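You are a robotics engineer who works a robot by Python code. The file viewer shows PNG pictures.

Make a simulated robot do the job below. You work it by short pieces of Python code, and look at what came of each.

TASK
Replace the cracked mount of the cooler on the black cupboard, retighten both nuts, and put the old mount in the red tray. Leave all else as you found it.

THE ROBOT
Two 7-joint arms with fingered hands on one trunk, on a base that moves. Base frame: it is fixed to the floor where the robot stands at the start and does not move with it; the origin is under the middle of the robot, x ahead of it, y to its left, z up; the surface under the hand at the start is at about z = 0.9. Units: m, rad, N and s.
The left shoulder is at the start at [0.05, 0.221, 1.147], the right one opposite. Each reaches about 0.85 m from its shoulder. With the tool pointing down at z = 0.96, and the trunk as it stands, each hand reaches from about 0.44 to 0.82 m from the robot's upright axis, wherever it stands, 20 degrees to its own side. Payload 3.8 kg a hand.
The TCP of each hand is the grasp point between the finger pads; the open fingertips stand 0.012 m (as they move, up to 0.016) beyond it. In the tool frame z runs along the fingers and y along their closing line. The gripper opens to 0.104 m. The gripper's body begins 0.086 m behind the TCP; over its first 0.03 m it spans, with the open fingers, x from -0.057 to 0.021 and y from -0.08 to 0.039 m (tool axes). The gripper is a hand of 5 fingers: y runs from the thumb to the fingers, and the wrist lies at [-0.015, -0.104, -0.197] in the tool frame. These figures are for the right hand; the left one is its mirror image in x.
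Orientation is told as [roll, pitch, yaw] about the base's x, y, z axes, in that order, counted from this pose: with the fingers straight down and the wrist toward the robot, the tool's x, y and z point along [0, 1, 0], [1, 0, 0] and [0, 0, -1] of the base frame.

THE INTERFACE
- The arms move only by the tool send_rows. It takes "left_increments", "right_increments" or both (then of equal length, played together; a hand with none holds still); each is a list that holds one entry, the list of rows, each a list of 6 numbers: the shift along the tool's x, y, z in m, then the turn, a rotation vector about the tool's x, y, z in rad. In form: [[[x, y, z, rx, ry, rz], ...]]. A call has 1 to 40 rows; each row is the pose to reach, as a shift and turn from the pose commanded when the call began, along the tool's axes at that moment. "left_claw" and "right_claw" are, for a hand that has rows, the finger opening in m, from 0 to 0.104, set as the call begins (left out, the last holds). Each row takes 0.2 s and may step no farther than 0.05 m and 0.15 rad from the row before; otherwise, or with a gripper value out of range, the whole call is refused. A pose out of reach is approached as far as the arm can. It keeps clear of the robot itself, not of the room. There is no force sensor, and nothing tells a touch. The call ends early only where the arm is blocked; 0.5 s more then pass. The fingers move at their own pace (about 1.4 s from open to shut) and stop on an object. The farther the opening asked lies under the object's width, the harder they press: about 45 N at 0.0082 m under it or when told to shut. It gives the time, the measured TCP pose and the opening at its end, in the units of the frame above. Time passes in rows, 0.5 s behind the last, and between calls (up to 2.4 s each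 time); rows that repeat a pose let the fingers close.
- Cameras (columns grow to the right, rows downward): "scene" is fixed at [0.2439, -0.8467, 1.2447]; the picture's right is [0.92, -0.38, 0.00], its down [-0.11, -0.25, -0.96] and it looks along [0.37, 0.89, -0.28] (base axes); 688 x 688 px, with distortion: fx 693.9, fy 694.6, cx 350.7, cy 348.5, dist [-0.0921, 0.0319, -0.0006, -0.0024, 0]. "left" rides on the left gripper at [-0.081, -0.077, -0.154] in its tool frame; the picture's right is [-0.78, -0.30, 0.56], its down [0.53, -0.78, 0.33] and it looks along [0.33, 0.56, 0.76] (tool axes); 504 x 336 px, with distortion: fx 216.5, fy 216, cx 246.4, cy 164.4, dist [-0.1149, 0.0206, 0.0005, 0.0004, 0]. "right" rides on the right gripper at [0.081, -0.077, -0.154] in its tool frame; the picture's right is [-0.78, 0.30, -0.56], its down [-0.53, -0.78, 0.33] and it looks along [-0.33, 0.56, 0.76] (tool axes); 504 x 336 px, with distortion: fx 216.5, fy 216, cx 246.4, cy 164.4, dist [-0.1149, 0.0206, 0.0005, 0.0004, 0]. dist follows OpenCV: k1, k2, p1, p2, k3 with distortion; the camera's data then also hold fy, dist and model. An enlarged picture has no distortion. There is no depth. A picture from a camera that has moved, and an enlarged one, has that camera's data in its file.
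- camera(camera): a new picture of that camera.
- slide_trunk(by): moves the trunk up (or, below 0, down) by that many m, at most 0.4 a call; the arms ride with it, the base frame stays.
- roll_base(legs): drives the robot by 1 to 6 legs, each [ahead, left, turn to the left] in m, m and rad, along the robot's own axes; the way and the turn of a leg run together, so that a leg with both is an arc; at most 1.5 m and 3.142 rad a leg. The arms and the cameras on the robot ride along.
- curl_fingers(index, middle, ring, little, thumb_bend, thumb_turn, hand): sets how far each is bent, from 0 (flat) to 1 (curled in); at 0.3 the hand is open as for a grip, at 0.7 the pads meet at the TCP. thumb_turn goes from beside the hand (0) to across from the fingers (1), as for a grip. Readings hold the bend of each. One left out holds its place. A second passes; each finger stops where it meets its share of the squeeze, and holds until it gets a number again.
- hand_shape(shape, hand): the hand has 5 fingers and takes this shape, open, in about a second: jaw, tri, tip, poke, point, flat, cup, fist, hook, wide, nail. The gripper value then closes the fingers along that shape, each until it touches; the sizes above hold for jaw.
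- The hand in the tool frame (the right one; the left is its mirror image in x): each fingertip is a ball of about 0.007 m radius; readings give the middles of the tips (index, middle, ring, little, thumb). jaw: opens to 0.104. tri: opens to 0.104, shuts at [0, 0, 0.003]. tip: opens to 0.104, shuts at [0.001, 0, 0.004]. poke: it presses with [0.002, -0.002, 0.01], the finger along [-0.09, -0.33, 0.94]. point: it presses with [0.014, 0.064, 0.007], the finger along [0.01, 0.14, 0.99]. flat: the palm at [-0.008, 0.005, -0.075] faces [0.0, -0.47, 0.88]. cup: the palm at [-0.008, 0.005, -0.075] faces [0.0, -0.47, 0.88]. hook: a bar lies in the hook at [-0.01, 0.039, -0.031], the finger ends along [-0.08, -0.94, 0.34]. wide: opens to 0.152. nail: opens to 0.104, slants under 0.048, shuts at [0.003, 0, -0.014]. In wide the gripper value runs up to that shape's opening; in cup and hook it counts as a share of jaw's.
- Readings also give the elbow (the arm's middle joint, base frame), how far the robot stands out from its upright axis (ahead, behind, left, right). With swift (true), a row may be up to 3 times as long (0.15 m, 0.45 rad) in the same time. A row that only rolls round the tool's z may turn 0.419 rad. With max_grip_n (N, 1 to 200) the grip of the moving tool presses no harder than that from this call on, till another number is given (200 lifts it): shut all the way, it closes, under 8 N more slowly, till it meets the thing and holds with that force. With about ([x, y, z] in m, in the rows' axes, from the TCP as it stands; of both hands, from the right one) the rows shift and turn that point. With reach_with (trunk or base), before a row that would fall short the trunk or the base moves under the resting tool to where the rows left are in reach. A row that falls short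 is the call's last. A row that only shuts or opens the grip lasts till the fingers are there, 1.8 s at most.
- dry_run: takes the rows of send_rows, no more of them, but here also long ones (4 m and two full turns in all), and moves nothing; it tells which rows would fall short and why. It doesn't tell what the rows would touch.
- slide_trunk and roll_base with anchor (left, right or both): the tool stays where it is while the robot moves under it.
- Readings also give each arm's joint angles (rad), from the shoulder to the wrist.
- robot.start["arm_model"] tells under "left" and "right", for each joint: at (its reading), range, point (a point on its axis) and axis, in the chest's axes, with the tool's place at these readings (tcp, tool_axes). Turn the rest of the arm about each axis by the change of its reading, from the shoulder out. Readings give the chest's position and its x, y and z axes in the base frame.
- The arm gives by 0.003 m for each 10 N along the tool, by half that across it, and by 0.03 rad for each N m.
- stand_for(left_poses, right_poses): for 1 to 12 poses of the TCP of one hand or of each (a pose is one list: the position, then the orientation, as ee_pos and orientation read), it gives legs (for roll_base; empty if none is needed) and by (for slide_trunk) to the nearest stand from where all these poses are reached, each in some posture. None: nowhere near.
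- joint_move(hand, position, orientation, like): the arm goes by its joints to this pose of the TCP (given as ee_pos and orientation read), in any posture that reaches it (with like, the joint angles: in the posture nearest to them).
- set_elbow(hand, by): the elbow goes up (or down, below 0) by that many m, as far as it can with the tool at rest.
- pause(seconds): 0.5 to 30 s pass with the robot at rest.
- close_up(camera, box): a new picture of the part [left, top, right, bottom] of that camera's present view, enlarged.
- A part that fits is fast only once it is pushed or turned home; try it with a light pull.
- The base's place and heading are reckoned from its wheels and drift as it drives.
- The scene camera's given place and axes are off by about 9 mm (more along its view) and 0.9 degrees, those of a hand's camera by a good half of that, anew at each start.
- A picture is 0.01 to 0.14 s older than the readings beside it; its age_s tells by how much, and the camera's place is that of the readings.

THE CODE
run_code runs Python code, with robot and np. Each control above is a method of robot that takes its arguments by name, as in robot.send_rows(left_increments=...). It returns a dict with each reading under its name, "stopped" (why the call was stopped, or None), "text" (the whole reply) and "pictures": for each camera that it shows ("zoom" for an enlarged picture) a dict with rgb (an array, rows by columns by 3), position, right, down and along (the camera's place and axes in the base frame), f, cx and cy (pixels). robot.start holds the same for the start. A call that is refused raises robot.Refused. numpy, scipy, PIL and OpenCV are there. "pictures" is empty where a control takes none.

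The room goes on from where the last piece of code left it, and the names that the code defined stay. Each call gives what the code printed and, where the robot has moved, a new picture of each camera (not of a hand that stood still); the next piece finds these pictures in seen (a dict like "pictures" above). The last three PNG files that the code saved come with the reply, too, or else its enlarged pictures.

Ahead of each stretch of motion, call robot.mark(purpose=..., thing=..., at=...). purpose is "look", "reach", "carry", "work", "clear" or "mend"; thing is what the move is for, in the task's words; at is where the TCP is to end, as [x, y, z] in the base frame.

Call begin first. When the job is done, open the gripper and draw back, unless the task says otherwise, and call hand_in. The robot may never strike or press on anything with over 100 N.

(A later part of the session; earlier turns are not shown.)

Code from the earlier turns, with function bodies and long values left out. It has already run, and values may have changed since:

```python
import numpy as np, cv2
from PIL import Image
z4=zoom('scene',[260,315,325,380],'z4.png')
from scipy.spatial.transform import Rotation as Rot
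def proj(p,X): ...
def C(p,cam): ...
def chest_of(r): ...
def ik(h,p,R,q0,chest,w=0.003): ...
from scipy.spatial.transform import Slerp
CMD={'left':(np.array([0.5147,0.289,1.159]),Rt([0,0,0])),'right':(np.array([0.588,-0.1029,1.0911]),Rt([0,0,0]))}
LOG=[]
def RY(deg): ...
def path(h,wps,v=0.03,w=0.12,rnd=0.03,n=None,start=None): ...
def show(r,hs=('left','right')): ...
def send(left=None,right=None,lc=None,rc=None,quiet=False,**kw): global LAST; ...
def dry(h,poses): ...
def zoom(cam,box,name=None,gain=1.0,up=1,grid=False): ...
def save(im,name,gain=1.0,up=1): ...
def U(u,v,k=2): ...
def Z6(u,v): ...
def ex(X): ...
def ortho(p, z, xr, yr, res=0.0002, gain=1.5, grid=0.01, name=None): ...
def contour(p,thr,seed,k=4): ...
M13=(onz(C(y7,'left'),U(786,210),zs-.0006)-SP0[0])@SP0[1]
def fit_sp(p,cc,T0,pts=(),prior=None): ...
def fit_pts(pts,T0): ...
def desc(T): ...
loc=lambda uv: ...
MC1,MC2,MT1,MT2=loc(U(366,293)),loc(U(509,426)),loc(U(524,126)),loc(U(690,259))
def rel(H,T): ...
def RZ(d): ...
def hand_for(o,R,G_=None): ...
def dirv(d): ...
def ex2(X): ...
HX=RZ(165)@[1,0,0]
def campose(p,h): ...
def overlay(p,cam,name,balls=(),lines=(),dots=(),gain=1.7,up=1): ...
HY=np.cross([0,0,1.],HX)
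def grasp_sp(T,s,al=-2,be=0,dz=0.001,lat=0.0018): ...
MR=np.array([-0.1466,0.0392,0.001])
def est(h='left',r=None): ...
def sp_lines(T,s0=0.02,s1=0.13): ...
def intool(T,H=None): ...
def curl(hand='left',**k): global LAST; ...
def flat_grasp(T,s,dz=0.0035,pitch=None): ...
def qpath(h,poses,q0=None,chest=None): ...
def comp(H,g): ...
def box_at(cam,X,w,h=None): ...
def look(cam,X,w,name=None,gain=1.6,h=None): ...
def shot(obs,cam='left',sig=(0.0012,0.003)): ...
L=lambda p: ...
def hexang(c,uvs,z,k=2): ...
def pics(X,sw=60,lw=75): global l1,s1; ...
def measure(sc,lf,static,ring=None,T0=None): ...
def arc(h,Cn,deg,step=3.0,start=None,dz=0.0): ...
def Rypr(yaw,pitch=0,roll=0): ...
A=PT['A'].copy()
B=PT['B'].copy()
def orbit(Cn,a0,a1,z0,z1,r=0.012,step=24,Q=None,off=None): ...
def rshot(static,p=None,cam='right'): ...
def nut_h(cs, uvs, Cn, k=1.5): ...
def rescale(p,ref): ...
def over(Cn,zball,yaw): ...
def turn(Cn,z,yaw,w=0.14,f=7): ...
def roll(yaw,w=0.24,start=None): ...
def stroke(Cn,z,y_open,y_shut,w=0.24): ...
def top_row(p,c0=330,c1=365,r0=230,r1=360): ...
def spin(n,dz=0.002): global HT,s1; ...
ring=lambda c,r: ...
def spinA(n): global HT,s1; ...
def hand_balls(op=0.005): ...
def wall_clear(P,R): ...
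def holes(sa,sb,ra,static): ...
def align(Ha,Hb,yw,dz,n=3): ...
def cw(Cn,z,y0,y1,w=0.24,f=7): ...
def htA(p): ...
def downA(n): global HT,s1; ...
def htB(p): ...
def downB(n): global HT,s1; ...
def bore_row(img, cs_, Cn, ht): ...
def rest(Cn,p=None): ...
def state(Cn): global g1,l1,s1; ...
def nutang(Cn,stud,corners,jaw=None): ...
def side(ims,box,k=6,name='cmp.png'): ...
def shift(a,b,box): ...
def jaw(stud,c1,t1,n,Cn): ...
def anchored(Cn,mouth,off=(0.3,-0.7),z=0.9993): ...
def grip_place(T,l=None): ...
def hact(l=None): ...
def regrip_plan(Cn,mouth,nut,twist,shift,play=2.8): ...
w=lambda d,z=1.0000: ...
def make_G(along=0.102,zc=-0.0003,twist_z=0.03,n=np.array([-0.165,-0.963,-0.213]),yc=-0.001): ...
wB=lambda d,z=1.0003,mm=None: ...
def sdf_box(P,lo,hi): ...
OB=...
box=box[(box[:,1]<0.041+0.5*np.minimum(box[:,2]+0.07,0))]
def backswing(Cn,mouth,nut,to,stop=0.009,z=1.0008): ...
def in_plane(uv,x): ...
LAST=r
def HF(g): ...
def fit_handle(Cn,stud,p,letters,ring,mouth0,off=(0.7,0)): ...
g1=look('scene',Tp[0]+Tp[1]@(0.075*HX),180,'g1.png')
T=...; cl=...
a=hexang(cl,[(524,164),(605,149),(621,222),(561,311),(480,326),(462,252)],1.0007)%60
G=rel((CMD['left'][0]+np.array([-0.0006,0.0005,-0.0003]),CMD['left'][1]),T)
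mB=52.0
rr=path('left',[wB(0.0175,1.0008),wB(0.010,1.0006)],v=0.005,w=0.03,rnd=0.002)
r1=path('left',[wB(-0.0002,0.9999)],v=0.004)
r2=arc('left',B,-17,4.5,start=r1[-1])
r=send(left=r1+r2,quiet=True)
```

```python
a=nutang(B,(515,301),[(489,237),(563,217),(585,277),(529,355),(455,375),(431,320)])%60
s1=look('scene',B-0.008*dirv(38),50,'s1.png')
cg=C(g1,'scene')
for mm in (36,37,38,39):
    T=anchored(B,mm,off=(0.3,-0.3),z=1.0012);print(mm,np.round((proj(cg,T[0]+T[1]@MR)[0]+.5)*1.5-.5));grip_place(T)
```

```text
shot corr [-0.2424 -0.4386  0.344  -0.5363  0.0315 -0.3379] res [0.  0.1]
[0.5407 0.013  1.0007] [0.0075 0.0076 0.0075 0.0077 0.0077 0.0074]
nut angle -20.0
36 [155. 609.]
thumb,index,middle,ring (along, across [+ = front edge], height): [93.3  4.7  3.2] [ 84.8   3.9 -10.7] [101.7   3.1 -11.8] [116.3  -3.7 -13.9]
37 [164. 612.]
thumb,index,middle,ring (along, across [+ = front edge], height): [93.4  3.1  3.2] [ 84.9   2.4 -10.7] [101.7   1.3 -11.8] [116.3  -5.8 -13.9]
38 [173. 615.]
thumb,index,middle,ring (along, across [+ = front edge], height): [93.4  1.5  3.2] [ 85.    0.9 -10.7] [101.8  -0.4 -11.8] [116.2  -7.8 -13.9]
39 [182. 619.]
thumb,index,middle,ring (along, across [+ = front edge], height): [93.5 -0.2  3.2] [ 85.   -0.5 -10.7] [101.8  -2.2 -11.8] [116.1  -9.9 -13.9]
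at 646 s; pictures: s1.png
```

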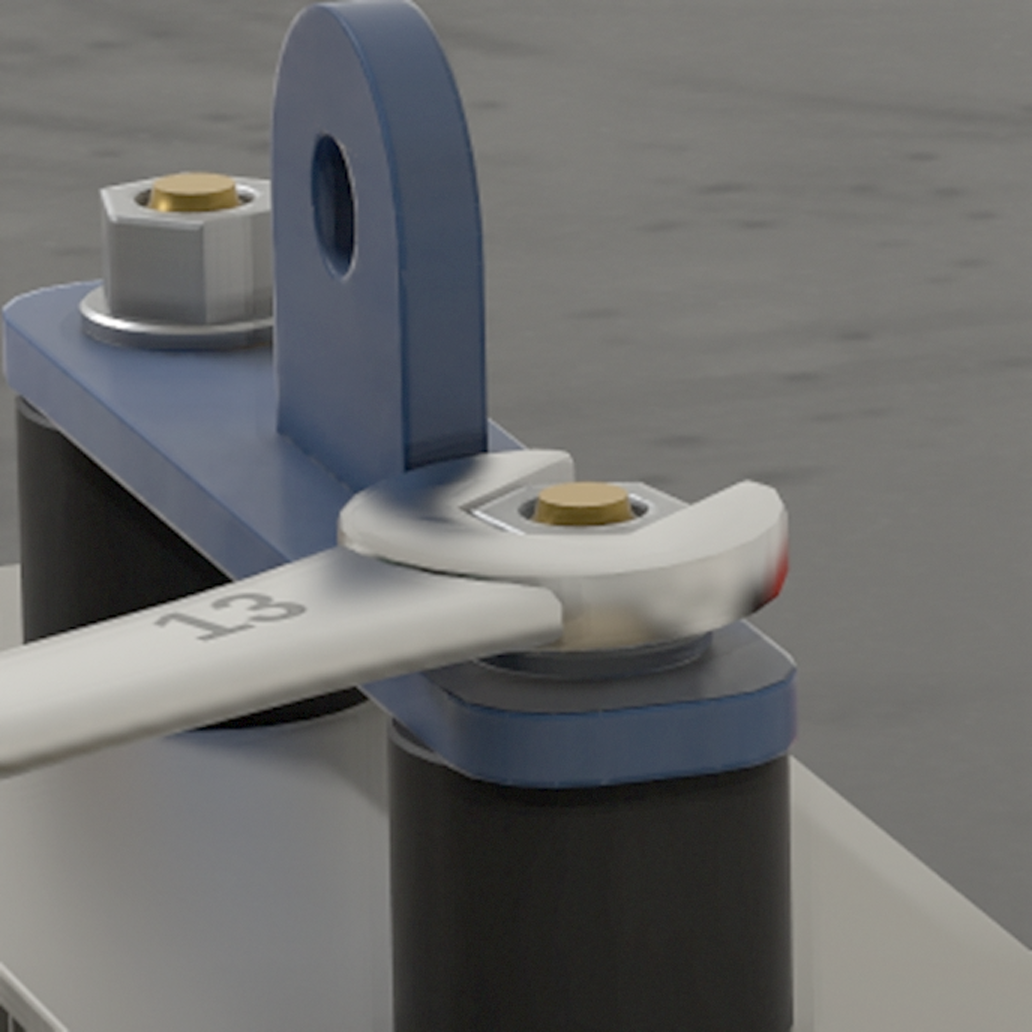

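```python
r2=arc('left',B,-16,5.4,dz=-0.0008)
r=send(left=r2,quiet=True);print(r['stopped'],r['t'],r['left_joint angles'])
state(B)
s1=look('scene',B-0.008*dirv(38),50,'s1.png')
```

```text
None 647.6 [0.583, 0.3, -0.274, 2.08, 1.14, -1.749, 2.342]
dev mm cam [ 0.  -3.6  0.1] fk [-0.7 -3.2  0.3] ee [-0.9 -3.4  0.6]
cmd mouth 19.0 hand lag mm (ccw +) 3.35 radial 0.8 tips [-0.0056, 0.0054, 0.0033] [0.0112, 0.0036, 0.0039] [0.0003, -0.0097, 0.0027]
ring pred [103. 586.]
at 648 s; pictures: scene, left, l1.png, g1.png, s1.png
```

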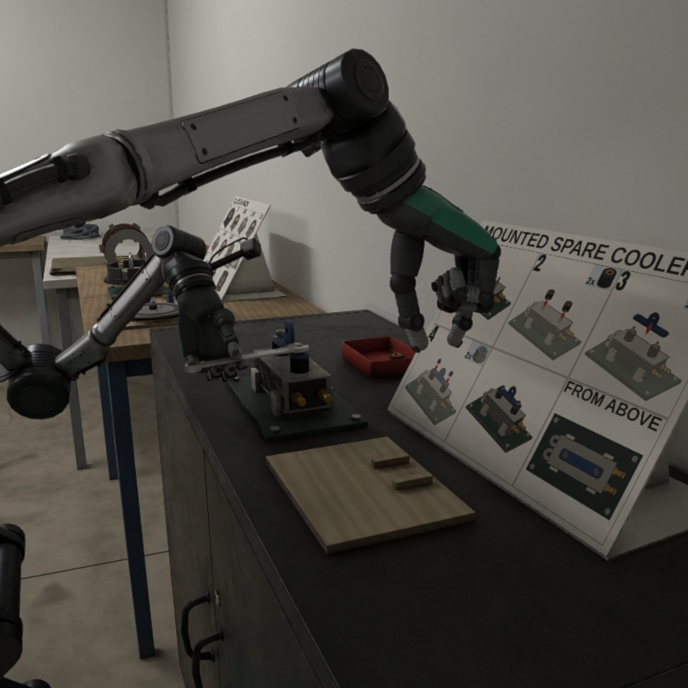

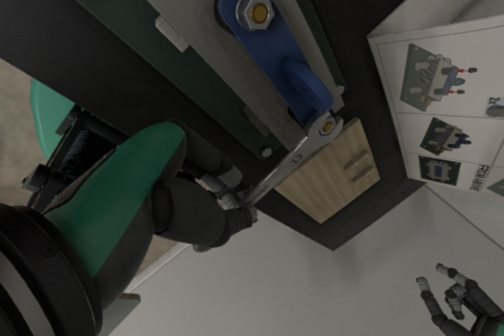

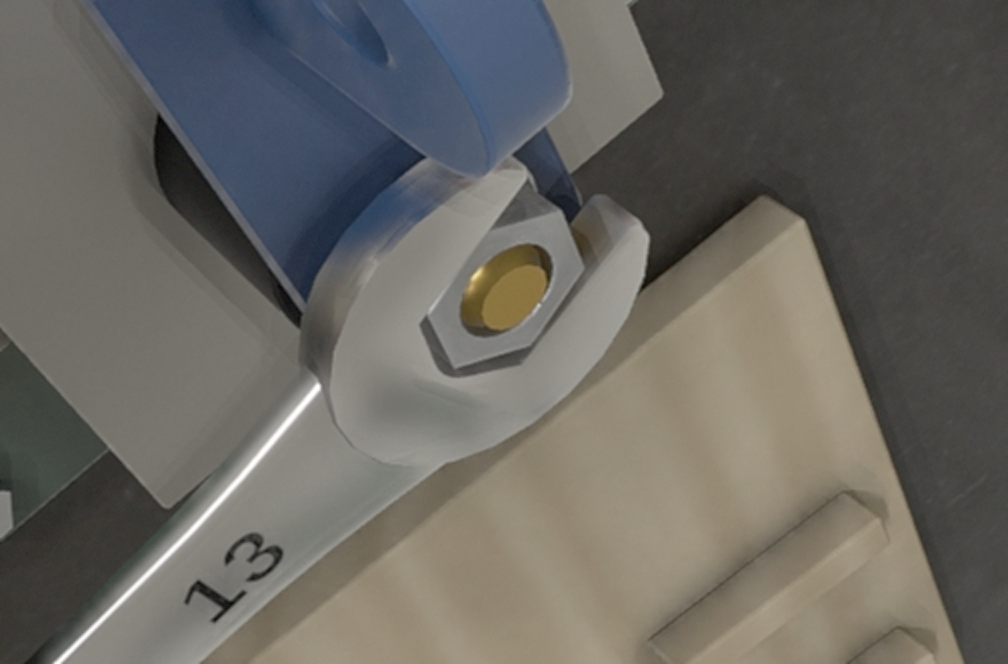

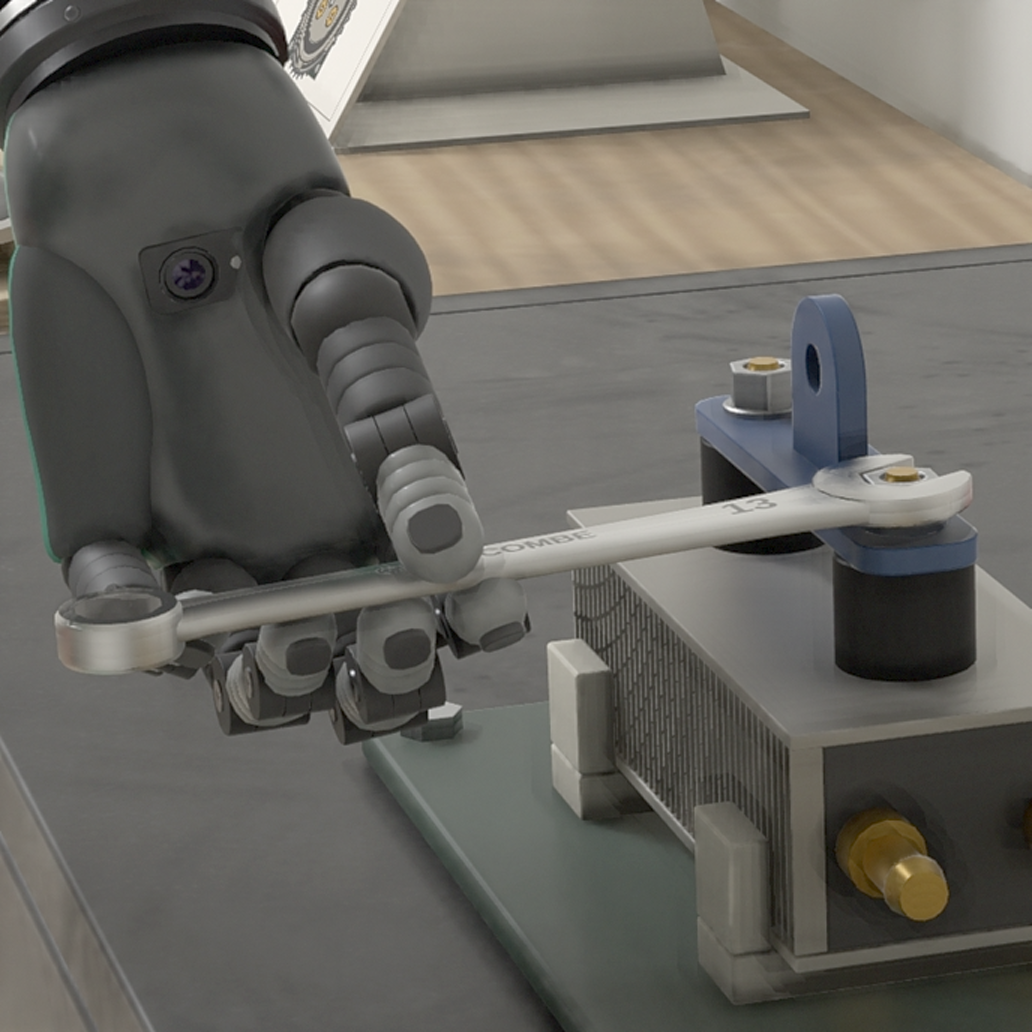

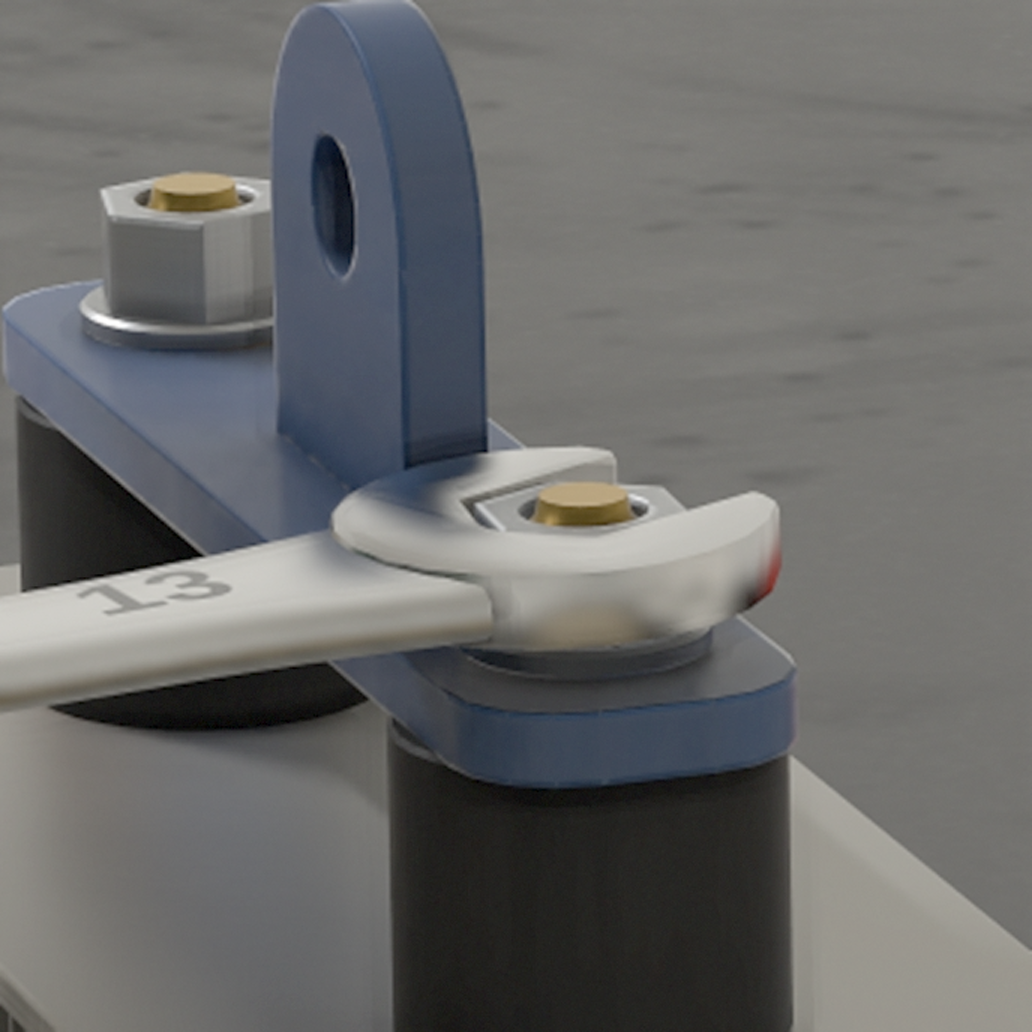

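```python
a=nutang(B,(512,297),[(487,233),(561,209),(584,268),(530,347),(453,369),(427,316)])%60
cg=C(g1,'scene')
for mm in (21,22,23,24):
    T=anchored(B,mm,off=(0.3,-0.3),z=1.0015);print(mm,np.round((proj(cg,T[0]+T[1]@MR)[0]+.5)*1.5-.5));grip_place(T)
print({k:(v if k!='rgb' else v.shape) for k,v in z4.items()})
pA=look('scene',A-[0,0,0.008],30);pB=look('scene',B-[0,0,0.008],30)
g=lambda im:(255*(im/255.)**(1/1.6)).astype(np.uint8)
Image.fromarray(np.vstack([np.hstack([g(rescale(z4,pA)),g(pA['rgb'])]),np.hstack([g(rescale(z4,pB)),g(pB['rgb'])])])).save('cmp.png')
```

```text
shot corr [ 0.0009 -0.5001  0.6019 -0.8014 -0.0994 -0.0814] res [0.1 0.1]
[0.5409 0.0131 1.0007] [0.0072 0.0077 0.0074 0.0076 0.0076 0.0076]
nut angle 25.3
21 [107. 581.]
thumb,index,middle,ring (along, across [+ = front edge], height): [94.   4.3  1.5] [ 85.5   3.6 -12.3] [102.3   2.6 -13.4] [117.6  -3.1 -13.7]
22 [112. 584.]
thumb,index,middle,ring (along, across [+ = front edge], height): [94.   2.7  1.5] [ 85.6   2.1 -12.3] [102.4   0.8 -13.4] [117.5  -5.1 -13.7]
23 [117. 588.]
thumb,index,middle,ring (along, across [+ = front edge], height): [94.1  1.   1.5] [ 85.6   0.6 -12.3] [102.4  -1.  -13.4] [117.4  -7.2 -13.7]
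24 [122. 592.]
thumb,index,middle,ring (along, across [+ = front edge], height): [94.1 -0.6  1.5] [ 85.6  -0.9 -12.3] [102.4  -2.8 -13.4] [117.3  -9.2 -13.7]
{'position': array([ 0.2439, -0.8467,  1.2447]), 'right': array([ 0.9242, -0.3818,  0.    ]), 'down': array([-0.1052, -0.2545, -0.9613]), 'along': array([ 0.3671,  0.8885, -0.2754]), 'f': 7343.5, 'cx': 960.2, 'cy': 354.6, 'age_s': 0.111, 'rgb': (688, 688, 3)}
at 648 s; pictures: cmp.png
```

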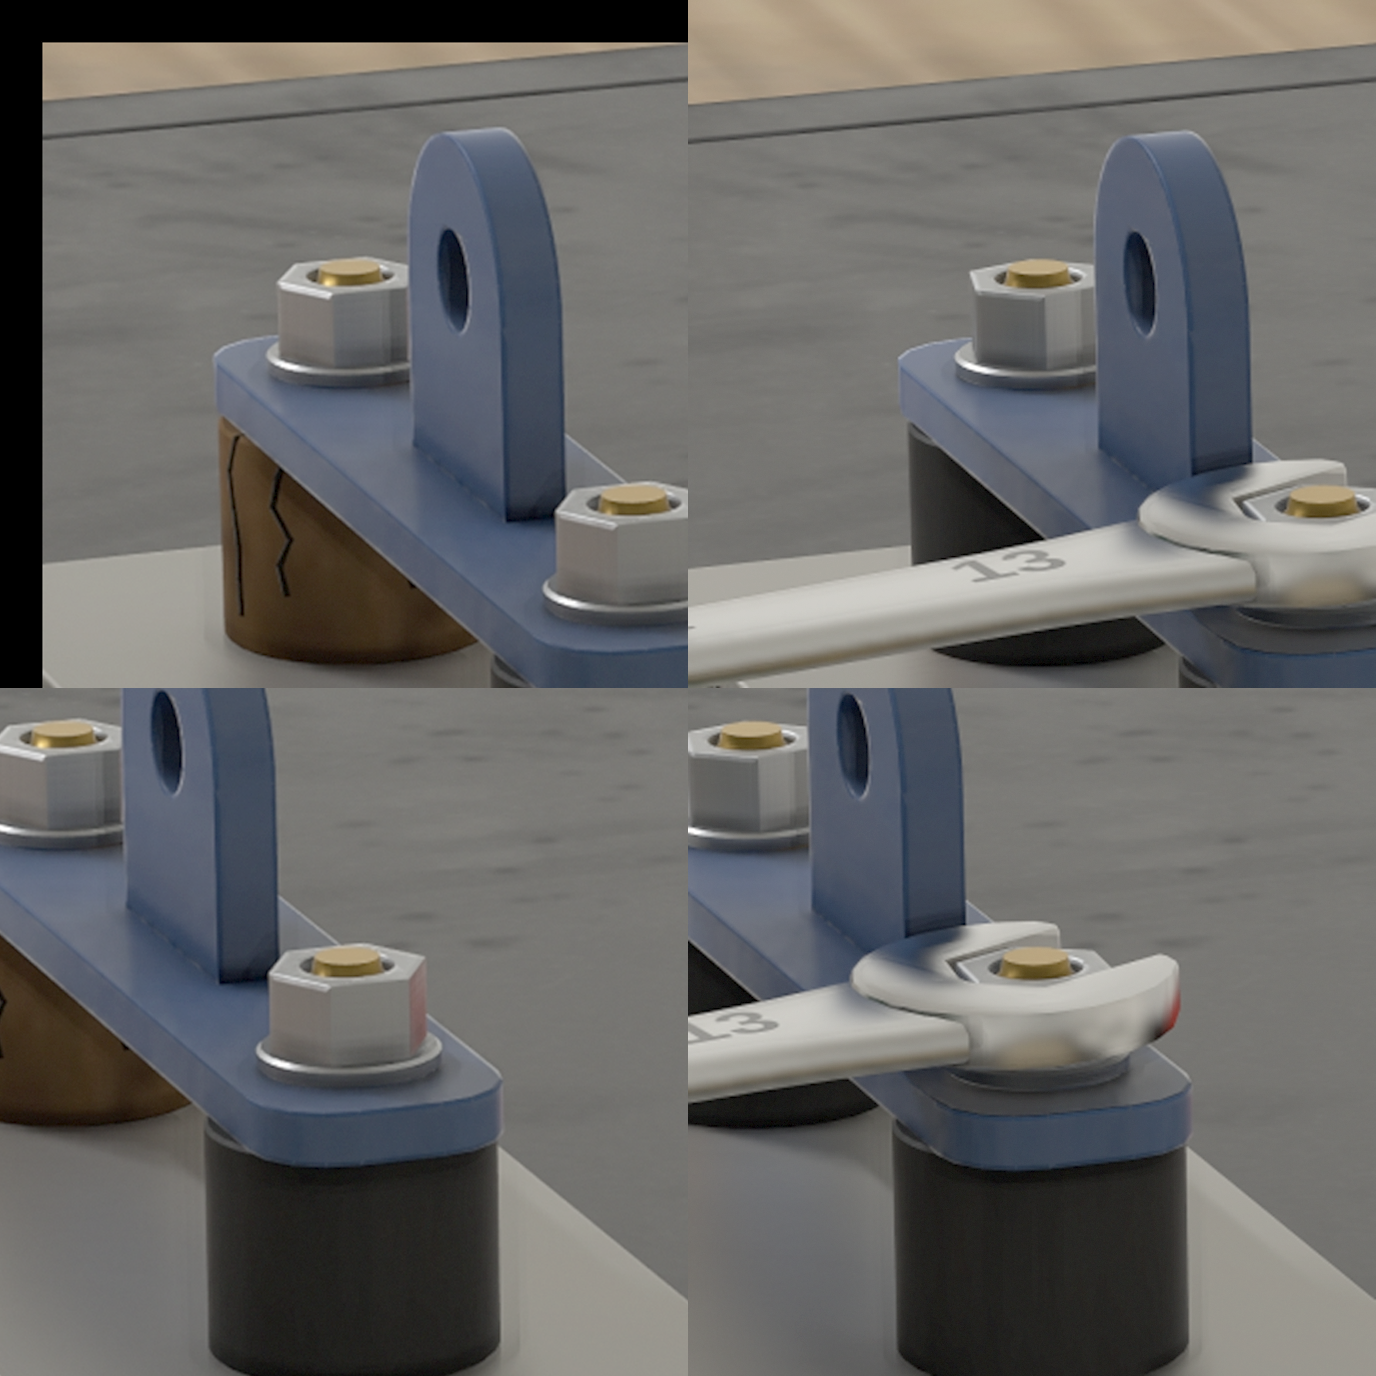

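```python
def vshift(im0,im1,x0,x1,y0,y1,ch=None):
    f=lambda im:cv2.GaussianBlur((im.astype(np.float32)/255.)**(1/1.6),(0,0),1.2)
    a,b=f(im0),f(im1);best=[]
    for dy in np.arange(-8,8.01,0.1):
        for dx in (-3,-2,-1,0,1,2):
            M=np.float32([[1,0,-dx-x0],[0,1,-dy-y0]]);bb=cv2.warpAffine(b,M,(x1-x0,y1-y0),flags=cv2.INTER_LINEAR)
            aa=a[y0:y1,x0:x1];u=aa-aa.mean((0,1));v=bb-bb.mean((0,1));best.append(((u*v).sum()/np.sqrt((u*u).sum()*(v*v).sum()),dy,dx))
    return np.round(max(best),2)
o=rescale(z4,pA);n_=pA['rgb'];k=abs(np.diff(proj(C(pA,'scene'),np.array([A,A+[0,0,0.001]]))[:,1])[0]);print('px/mm',k)
for nm,bx in (('stud top',(325,372,254,280)),('bore front',(325,372,282,294)),('flange',(280,400,368,392)),('bracket',(205,260,335,420)),('lug',(420,520,120,200)),('table edge',(100,600,50,140))):
    print(nm,vshift(o,n_,*bx))
o=rescale(z4,pB);n_=pB['rgb'];print('px/mm',abs(np.diff(proj(C(pB,'scene'),np.array([B,B+[0,0,0.001]]))[:,1])[0]))
for nm,bx in (('stud top',(322,372,254,280)),('bore front',(325,368,283,294)),('bracket',(270,480,415,490)),('mount base',(220,480,640,684))):
    print(nm,vshift(o,n_,*bx))
```

```text
px/mm 9.776700917905544
stud top [ 0.93  0.9  -3.  ]
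bore front [ 0.83  3.4  -3.  ]
flange [0.98 2.4  2.  ]
bracket [ 0.96  3.4  -3.  ]
lug [ 0.97  2.9  -2.  ]
table edge [ 0.99  0.5  -3.  ]
px/mm 10.531680536269619
stud top [0.95 0.7  0.  ]
bore front [0.99 2.6  1.  ]
bracket [0.9 3.3 2. ]
mount base [ 0.72  2.6  -1.  ]
at 648 s; pictures: none, as the robot has not moved
```

```python
Ha=hact();Hc=(Ha[0]-np.array([-0.0009,0.0014,0]),CMD['left'][1]);Hc[0][2]=CMD['left'][0][2]
Tn=anchored(B,22.5,off=(0.3,-0.3),z=1.0013);Tn=(Tn[0],Rot.from_rotvec(np.radians(1.5)*np.cross(dirv(7.5),[0,0,1])).as_matrix()@Tn[1])
G=rel(Hc,Tn);print(G[0],G[1][:,2],G[1]@HX)
def place_T(lean,yj,xc,zc):
    """spanner along +y, leaning `lean` deg from upright toward +x; (xc,zc) = handle centre line, yj = jaw centre"""
    R=Rot.from_euler('y',-(90-lean),degrees=True).as_matrix()@RZ(-76)
    return (np.array([xc,yj,zc])-R@(0.0018*HY+[0,0,-0.0026]),R)
for lean in (25,35,45,55):
    Tq=place_T(lean,0.236,0.473,0.922);Hq=hand_for(*Tq)
    print(lean,'normal',Tq[1][:,2],'tail',Tq[1]@HX,'tool z',Hq[1][:,2],'tcp',Hq[0])
    for q0 in (LOG[18][0]['left_joint angles'],LAST['left_joint angles']):
        q,e=ik('left',Hq[0],Hq[1],np.array(q0),chest_of(LAST));print(np.round(q,2),round(e*1e3,2))
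for l,c in LOG[17:23]: print(l['t'],l['left_joint angles'],l['left_elbow'],l['chest position'])
h1=look('scene',np.array([0.477,0.33,0.91]),70,'h1.png')
ch_=C(h1,'scene')
for X in ([0.455,0.28,0.903],[0.499,0.28,0.903],[0.455,0.38,0.903],[0.455,0.29,0.914],[0.499,0.29,0.914],[0.455,0.299,0.914],[0.455,0.36,0.914],[0.499,0.36,0.914],[0.455,0.369,0.914]): print(X,np.round((proj(ch_,np.array(X))[0]+.5)*1.5-.5))
```

```text
[-0.0897  0.0095 -0.0128] [-0.1419 -0.9792 -0.1451] [ 0.9804 -0.1593  0.1162]
25 normal [-0.9063  0.      0.4226] tail [0.0074 0.9998 0.0158] tool z [-0.2828  0.1333 -0.9499] tcp [0.4763 0.3269 0.9226]
[ 0.83  1.15 -0.54  1.93  1.13 -1.56  0.34] 0.07
[ 0.71  1.05 -0.38  1.93  1.05 -1.65  0.29] 0.09
35 normal [-0.8192  0.      0.5736] tail [0.01   0.9998 0.0143] tool z [-0.4435  0.1333 -0.8863] tcp [0.4763 0.3269 0.922 ]
[ 0.97  1.04 -0.65  1.77  1.17 -1.73  0.28] 0.07
[ 0.87  0.95 -0.47  1.77  1.07 -1.82  0.24] 0.09
45 normal [-0.7071  0.      0.7071] tail [0.0123 0.9998 0.0123] tool z [-0.5907  0.1333 -0.7958] tcp [0.4763 0.3269 0.9214]
[ 1.09  0.94 -0.73  1.59  1.2  -1.88  0.23] 0.08
[ 0.99  0.85 -0.56  1.59  1.08 -1.96  0.19] 0.11
55 normal [-0.5736  0.      0.8192] tail [0.0143 0.9998 0.01  ] tool z [-0.7199  0.1333 -0.6812] tcp [0.4761 0.3269 0.9209]
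[ 1.21  0.86 -0.86  1.4   1.25 -1.98  0.19] 0.09
[ 1.21  0.86 -0.86  1.4   1.25 -1.98  0.19] 0.15
28.7 [0.52, 1.347, -0.351, 1.819, 1.693, -1.072, -0.304] [0.1041, 0.5053, 1.0902] [0.0102, 0.0, 1.1525]
30.1 [0.522, 1.346, -0.351, 1.819, 1.691, -1.072, -0.304] [0.1037, 0.5036, 1.0913] [0.0105, -0.0003, 1.1525]
31.4 [0.583, 1.344, -0.332, 1.822, 1.7, -1.145, -0.272] [0.1091, 0.5037, 1.0938] [0.0103, 0.0, 1.1525]
35.9 [0.644, 1.283, -0.473, 2.089, 2.039, -1.211, 1.747] [0.1181, 0.4966, 1.0764] [0.0103, 0.0, 1.1521]
37.5 [0.709, 1.161, -0.531, 1.965, 2.04, -1.323, 1.775] [0.1416, 0.4813, 1.0546] [0.0104, 0.0, 1.1521]
39.0 [0.742, 1.096, -0.555, 1.885, 2.07, -1.389, 1.778] [0.1542, 0.4717, 1.0401] [0.0104, 0.0, 1.152]
[0.455, 0.28, 0.903] [437. 720.]
[0.499, 0.28, 0.903] [808. 676.]
[0.455, 0.38, 0.903] [273. 499.]
[0.455, 0.29, 0.914] [414. 607.]
[0.499, 0.29, 0.914] [784. 565.]
[0.455, 0.299, 0.914] [399. 586.]
[0.455, 0.36, 0.914] [299. 455.]
[0.499, 0.36, 0.914] [652. 418.]
[0.455, 0.369, 0.914] [285. 437.]
at 648 s; pictures: h1.png
```

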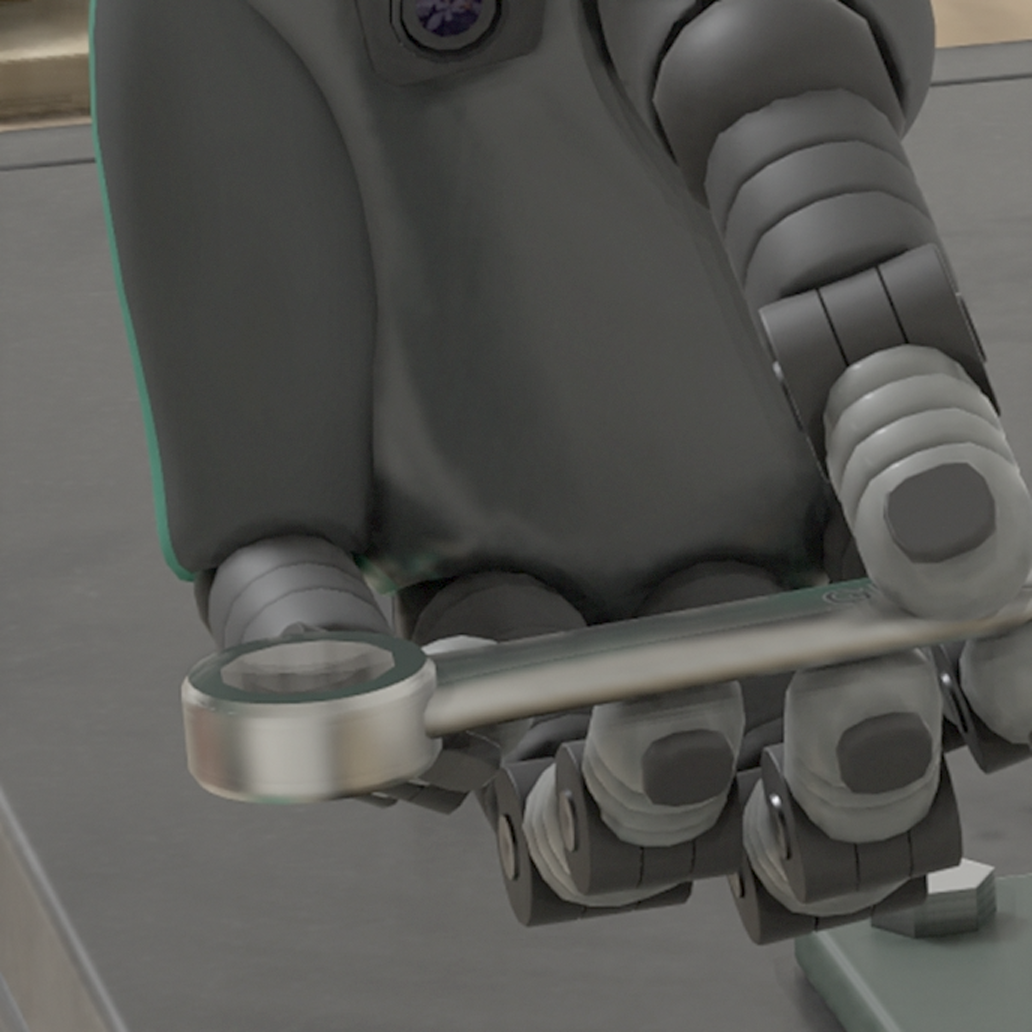

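```python
nut=25.3
first=[hand_for(Tn[0],RZ(mm-22.5)@Tn[1]) for mm in (23.3,nut)]
p,Q=first[-1]
r2=path('left',[(p-0.017*dirv(nut)+[0,0,0.001],Q)],v=0.007,start=first[-1])[:-1]
Th_=place_T(38,0.236,0.473,0.950);Hh=hand_for(*Th_)
W1=(p-0.03*dirv(nut)+[0,0.004,0.012],Q)
sl=Slerp([0,1],Rot.from_matrix([Q,Hh[1]]))
W2=(np.array([0.435,0.17,1.035]),sl(0.42).as_matrix());W3=(np.array([0.468,0.305,0.995]),sl(0.9).as_matrix())
r3=path('left',[W1,W2,W3,Hh],v=0.03,w=0.12,rnd=0.025,start=r2[-1])
rr=first+r2+r3;print(len(rr))
sp_pts=np.array([[0.012*np.cos(t)-0.002,0.0145*np.sin(t),z] for t in np.linspace(0,6.28,16) for z in(0,-0.005)]+[s*HX+[0,0,-0.003] for s in np.linspace(0.02,0.163,12)])
OB2=dict(OB);OB2['nutB']=([0.532,0.004,0.99],[0.55,0.022,1.0015]);OB2['loops']=([0.51,0.138,0.9],[0.577,0.17,0.96]);OB2['holder']=([0.455,0.28,0.9],[0.499,0.38,0.914]);OB2['table']=([0.41,-1,0.5],[1,0.5,0.906])
for i,H_ in enumerate(rr):
    Tp=comp(H_,G);P=Tp[0]+sp_pts@Tp[1].T;Pb=H_[0]+box@H_[1].T
    ds={k:sdf_box(P,*v).min() for k,v in OB2.items()};db={k:sdf_box(Pb,*v).min() for k,v in OB2.items()}
    k1=min(ds,key=ds.get);k2=min(db,key=db.get);print(i,np.round(H_[0],3),'spanner',k1,round(ds[k1]*1e3),'hand',k2,round(db[k2]*1e3))
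print(np.round(qpath('left',rr,chest=chest_of(LAST))[::3],2));d=dry('left',rr)
```

```text
24
0 [ 0.451 -0.001  0.994] spanner nutB 0 hand clamp 31
1 [ 0.451 -0.004  0.994] spanner nutB 0 hand clamp 31
2 [ 0.449 -0.006  0.994] spanner nutB -3 hand clamp 33
3 [ 0.444 -0.008  0.994] spanner nutB -4 hand clamp 37
4 [ 0.439 -0.01   0.994] spanner nutB -4 hand clamp 41
5 [ 0.429 -0.012  1.002] spanner nutB 4 hand clamp 52
6 [0.425 0.003 1.008] spanner nutB 14 hand clamp 59
7 [0.427 0.029 1.012] spanner lug 14 hand cooler 59
8 [0.428 0.055 1.016] spanner lug 12 hand cooler 59
9 [0.43  0.081 1.021] spanner lug 18 hand bracket 57
10 [0.431 0.107 1.025] spanner lug 24 hand bracket 58
11 [0.433 0.133 1.029] spanner lug 34 hand bracket 63
12 [0.434 0.158 1.033] spanner lug 48 hand loops 72
13 [0.437 0.179 1.032] spanner nutA 54 hand loops 73
14 [0.441 0.196 1.027] spanner nutA 53 hand loops 72
15 [0.446 0.213 1.022] spanner nutA 53 hand loops 73
16 [0.45  0.23  1.017] spanner bracket 55 hand loops 77
17 [0.454 0.247 1.012] spanner bracket 59 hand loops 83
18 [0.458 0.264 1.007] spanner loops 59 hand holder 84
19 [0.462 0.28  1.002] spanner loops 56 hand holder 82
20 [0.466 0.297 0.996] spanner loops 57 hand holder 79
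21 [0.47  0.311 0.981] spanner loops 56 hand holder 67
22 [0.474 0.322 0.96 ] spanner table 45 hand holder 48
23 [0.476 0.327 0.95 ] spanner table 32 hand holder 37
[[ 0.58  0.3  -0.28  2.08  1.12 -1.74  2.36  0.  ]
 [ 0.56  0.29 -0.3   2.13  1.08 -1.73  2.41  0.  ]
 [ 0.58  0.31 -0.27  2.18  1.14 -1.8   2.4   0.  ]
 [ 0.72  0.46 -0.18  2.04  1.35 -1.98  2.04  0.01]
 [ 0.91  0.75 -0.31  1.88  1.56 -1.98  1.64  0.01]
 [ 1.08  0.89 -0.52  1.75  1.56 -1.98  1.22  0.01]
 [ 1.18  0.94 -0.64  1.69  1.45 -1.98  0.8   0.01]
 [ 1.18  1.   -0.71  1.69  1.31 -1.9   0.42  0.01]]
every row is in reach
left fingertips at the last pose, as now bent (base frame): [[0.476, 0.321, 0.944], [0.479, 0.338, 0.945], [0.483, 0.353, 0.951], [0.491, 0.368, 0.961], [0.465, 0.33, 0.952]]
at 648 s; pictures: scene
```

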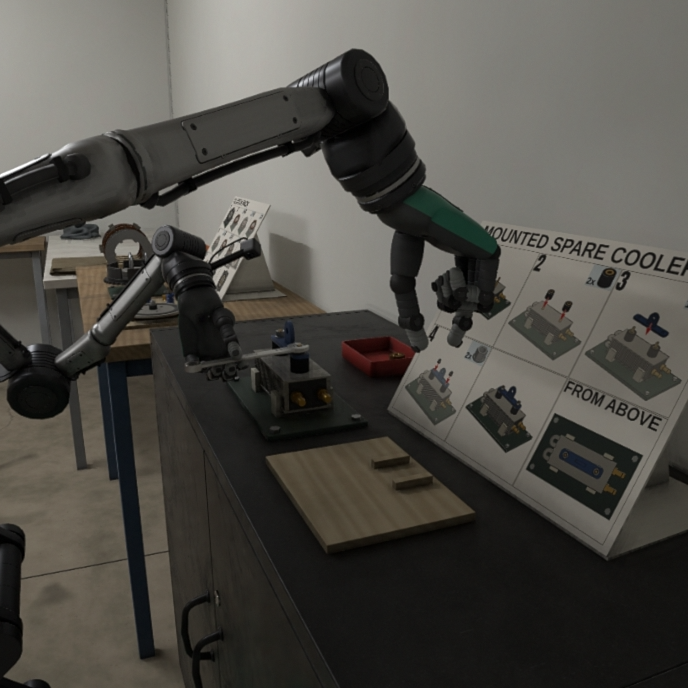

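```python
def Rsp(mouth,rho): return RZ(mouth)@Rot.from_rotvec(np.radians(rho)*HX).as_matrix()
print(np.round(Rsp(-76,-52)[:,2],3),np.round(Th_[1][:,2],3))
def Qh(mouth,rho): return Rsp(mouth,rho)@G[1].T
W1=(p-0.034*dirv(nut)+[0,0.002,0.012],Q)
W2=(np.array([0.424,0.10,1.035]),Qh(12,-30));W2b=(np.array([0.44,0.21,1.04]),Qh(-25,-58));W3=(np.array([0.468,0.305,0.995]),Qh(-66,-58))
r3=path('left',[W1,W2,W2b,W3,Hh],v=0.03,w=0.12,rnd=0.025,start=r2[-1])
rr=first+r2+r3;print(len(rr))
for i,H_ in enumerate(rr):
    Tp=comp(H_,G);P=Tp[0]+sp_pts@Tp[1].T;Pb=H_[0]+box@H_[1].T
    ds={k:sdf_box(P,*v).min() for k,v in OB2.items()};db={k:sdf_box(Pb,*v).min() for k,v in OB2.items()}
    k1=min(ds,key=ds.get);k2=min(db,key=db.get);print(i,k1,round(ds[k1]*1e3),k2,round(db[k2]*1e3),end=' | ')
print();print(np.round(qpath('left',rr,chest=chest_of(LAST))[::2],2));d=dry('left',rr)
```

```text
[-0.788  0.014  0.616] [-0.788  0.     0.616]
27
0 nutB 0 clamp 31 | 1 nutB 0 clamp 31 | 2 nutB -3 clamp 33 | 3 nutB -4 clamp 37 | 4 nutB -4 clamp 41 | 5 nutB 4 clamp 52 | 6 nutB 15 clamp 64 | 7 nutB 19 cooler 67 | 8 lug 15 cooler 70 | 9 lug 15 cooler 74 | 10 lug 18 bracket 76 | 11 lug 26 bracket 77 | 12 lug 31 bracket 78 | 13 nutA 35 bracket 82 | 14 nutA 36 loops 85 | 15 nutA 38 loops 87 | 16 nutA 41 loops 91 | 17 bracket 46 loops 96 | 18 bracket 48 loops 97 | 19 bracket 51 loops 97 | 20 loops 52 loops 98 | 21 loops 48 loops 101 | 22 loops 47 holder 97 | 23 loops 51 holder 89 | 24 loops 54 holder 71 | 25 table 43 holder 49 | 26 table 32 holder 37 | 
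[[ 0.58  0.3  -0.28  2.08  1.12 -1.74  2.36  0.  ]
 [ 0.57  0.29 -0.29  2.11  1.09 -1.73  2.4   0.  ]
 [ 0.55  0.29 -0.3   2.15  1.08 -1.73  2.42  0.  ]
 [ 0.59  0.3  -0.31  2.2   1.11 -1.82  2.48  0.  ]
 [ 0.8   0.45 -0.35  2.13  1.28 -1.98  2.48  0.02]
 [ 1.09  0.71 -0.57  2.04  1.51 -1.98  2.44  0.02]
 [ 1.3   0.83 -0.78  1.98  1.58 -1.98  2.23  0.01]
 [ 1.46  0.9  -0.95  1.96  1.57 -1.98  1.99  0.01]
 [ 1.59  0.95 -1.09  1.96  1.51 -1.98  1.75  0.01]
 [ 1.63  1.01 -1.14  1.97  1.43 -1.95  1.48  0.01]
 [ 1.59  1.09 -1.14  1.94  1.41 -1.84  1.15  0.01]
 [ 1.56  1.15 -1.15  1.9   1.4  -1.74  0.83  0.01]
 [ 1.51  1.18 -1.17  1.82  1.42 -1.65  0.51  0.01]
 [ 1.47  1.15 -1.2   1.71  1.43 -1.63  0.33  0.  ]]
every row is in reach
left fingertips at the last pose, as now bent (base frame): [[0.476, 0.321, 0.944], [0.479, 0.338, 0.945], [0.483, 0.353, 0.951], [0.491, 0.368, 0.961], [0.465, 0.33, 0.952]]
at 648 s; pictures: scene
```

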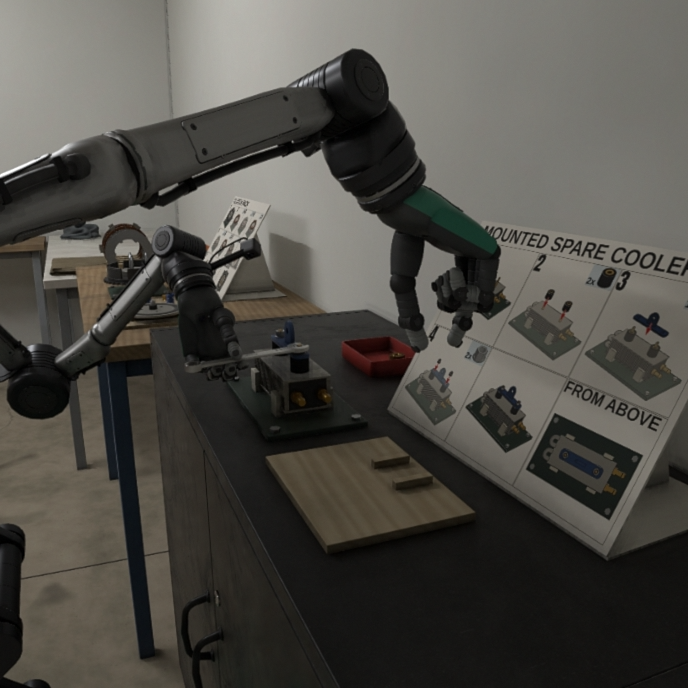

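```python
W2=(np.array([0.426,0.17,1.03]),sl(0.40).as_matrix());W3=(np.array([0.466,0.305,0.992]),sl(0.9).as_matrix())
r3=path('left',[W1,W2,W3,Hh],v=0.026,w=0.11,rnd=0.025,start=r2[-1])
r2b=path('left',[(p-0.019*dirv(nut)+[0,0,0.001],Q)],v=0.006,start=first[-1])[:-1]
r3=path('left',[W1,W2,W3,Hh],v=0.026,w=0.11,rnd=0.025,start=r2b[-1])
robot.mark(purpose='clear',thing='spanner off the right nut',at=[float(x) for x in W1[0]])
rr=first+r2b+r3;print(len(rr))
print(min(sdf_box(comp(H_,G)[0]+sp_pts@comp(H_,G)[1].T,*OB['lug']).min() for H_ in r3))
robot.mark(purpose='carry',thing='spanner back to its holder',at=[0.476,0.327,0.922])
r=send(left=rr,quiet=True);print(r['stopped'],r['t'],r['left_joint angles'],r['left_fingertips'])
est('left')
Tp=comp(CMD['left'],G)
g1=look('scene',np.array([0.476,0.315,0.935]),80,'g1.png')
l1=zoom('left',[130,40,430,300],'l1.png',1.6,2)
print('scene pred',[np.round((proj(C(g1,'scene'),Tp[0]+Tp[1]@m_)[0]+.5)*1.5-.5).tolist() for m_ in(MC1,MC2,MT1,MT2,M13,MR)])
print('left pred',[np.round((proj(C(l1,'left'),Tp[0]+Tp[1]@m_)[0]+.5)*2-.5).tolist() for m_ in(MC1,MC2,MT1,MT2,M13,MR)])
for X in ([0.455,0.28,0.903],[0.499,0.28,0.903],[0.455,0.38,0.903],[0.455,0.29,0.914],[0.499,0.29,0.914],[0.455,0.299,0.914],[0.499,0.299,0.914],[0.455,0.36,0.914],[0.499,0.36,0.914],[0.455,0.369,0.914]): print(X,np.round((proj(C(g1,'scene'),np.array(X))[0]+.5)*1.5-.5),np.round((proj(C(l1,'left'),np.array(X))[0]+.5)*2-.5))
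```

```text
27
0.01602038236546208
None 653.6 [1.216, 1.079, -0.873, 1.719, 1.306, -1.754, 0.302] [[-0.0074, 0.0055, 0.004], [0.0109, 0.0046, 0.0033], [0.0268, 0.0018, -0.0003], [0.0426, 0.0013, -0.0124], [0.0003, -0.0097, 0.0027]]
dev mm cam [-1.4 -0.7  0.5] fk [0.2 0.1 0.6] ee [-2.1  0.6 -0.8]
scene pred [[629.0, 497.0], [577.0, 586.0], [670.0, 498.0], [615.0, 594.0], [558.0, 495.0], [383.0, 263.0]]
left pred [[570.0, 237.0], [597.0, 248.0], [598.0, 198.0], [627.0, 210.0], [521.0, 303.0], [311.0, 503.0]]
[0.455, 0.28, 0.903] [434. 835.] [545. 338.]
[0.499, 0.28, 0.903] [759. 797.] [474. 268.]
[0.455, 0.38, 0.903] [291. 643.] [400. 472.]
[0.455, 0.29, 0.914] [414. 736.] [525. 359.]
[0.499, 0.29, 0.914] [737. 700.] [452. 285.]
[0.455, 0.299, 0.914] [400. 719.] [510. 372.]
[0.499, 0.299, 0.914] [722. 683.] [439. 300.]
[0.455, 0.36, 0.914] [313. 604.] [418. 457.]
[0.499, 0.36, 0.914] [622. 571.] [356. 388.]
[0.455, 0.369, 0.914] [301. 588.] [406. 468.]
at 654 s; pictures: scene, left, g1.png, l1.png
```

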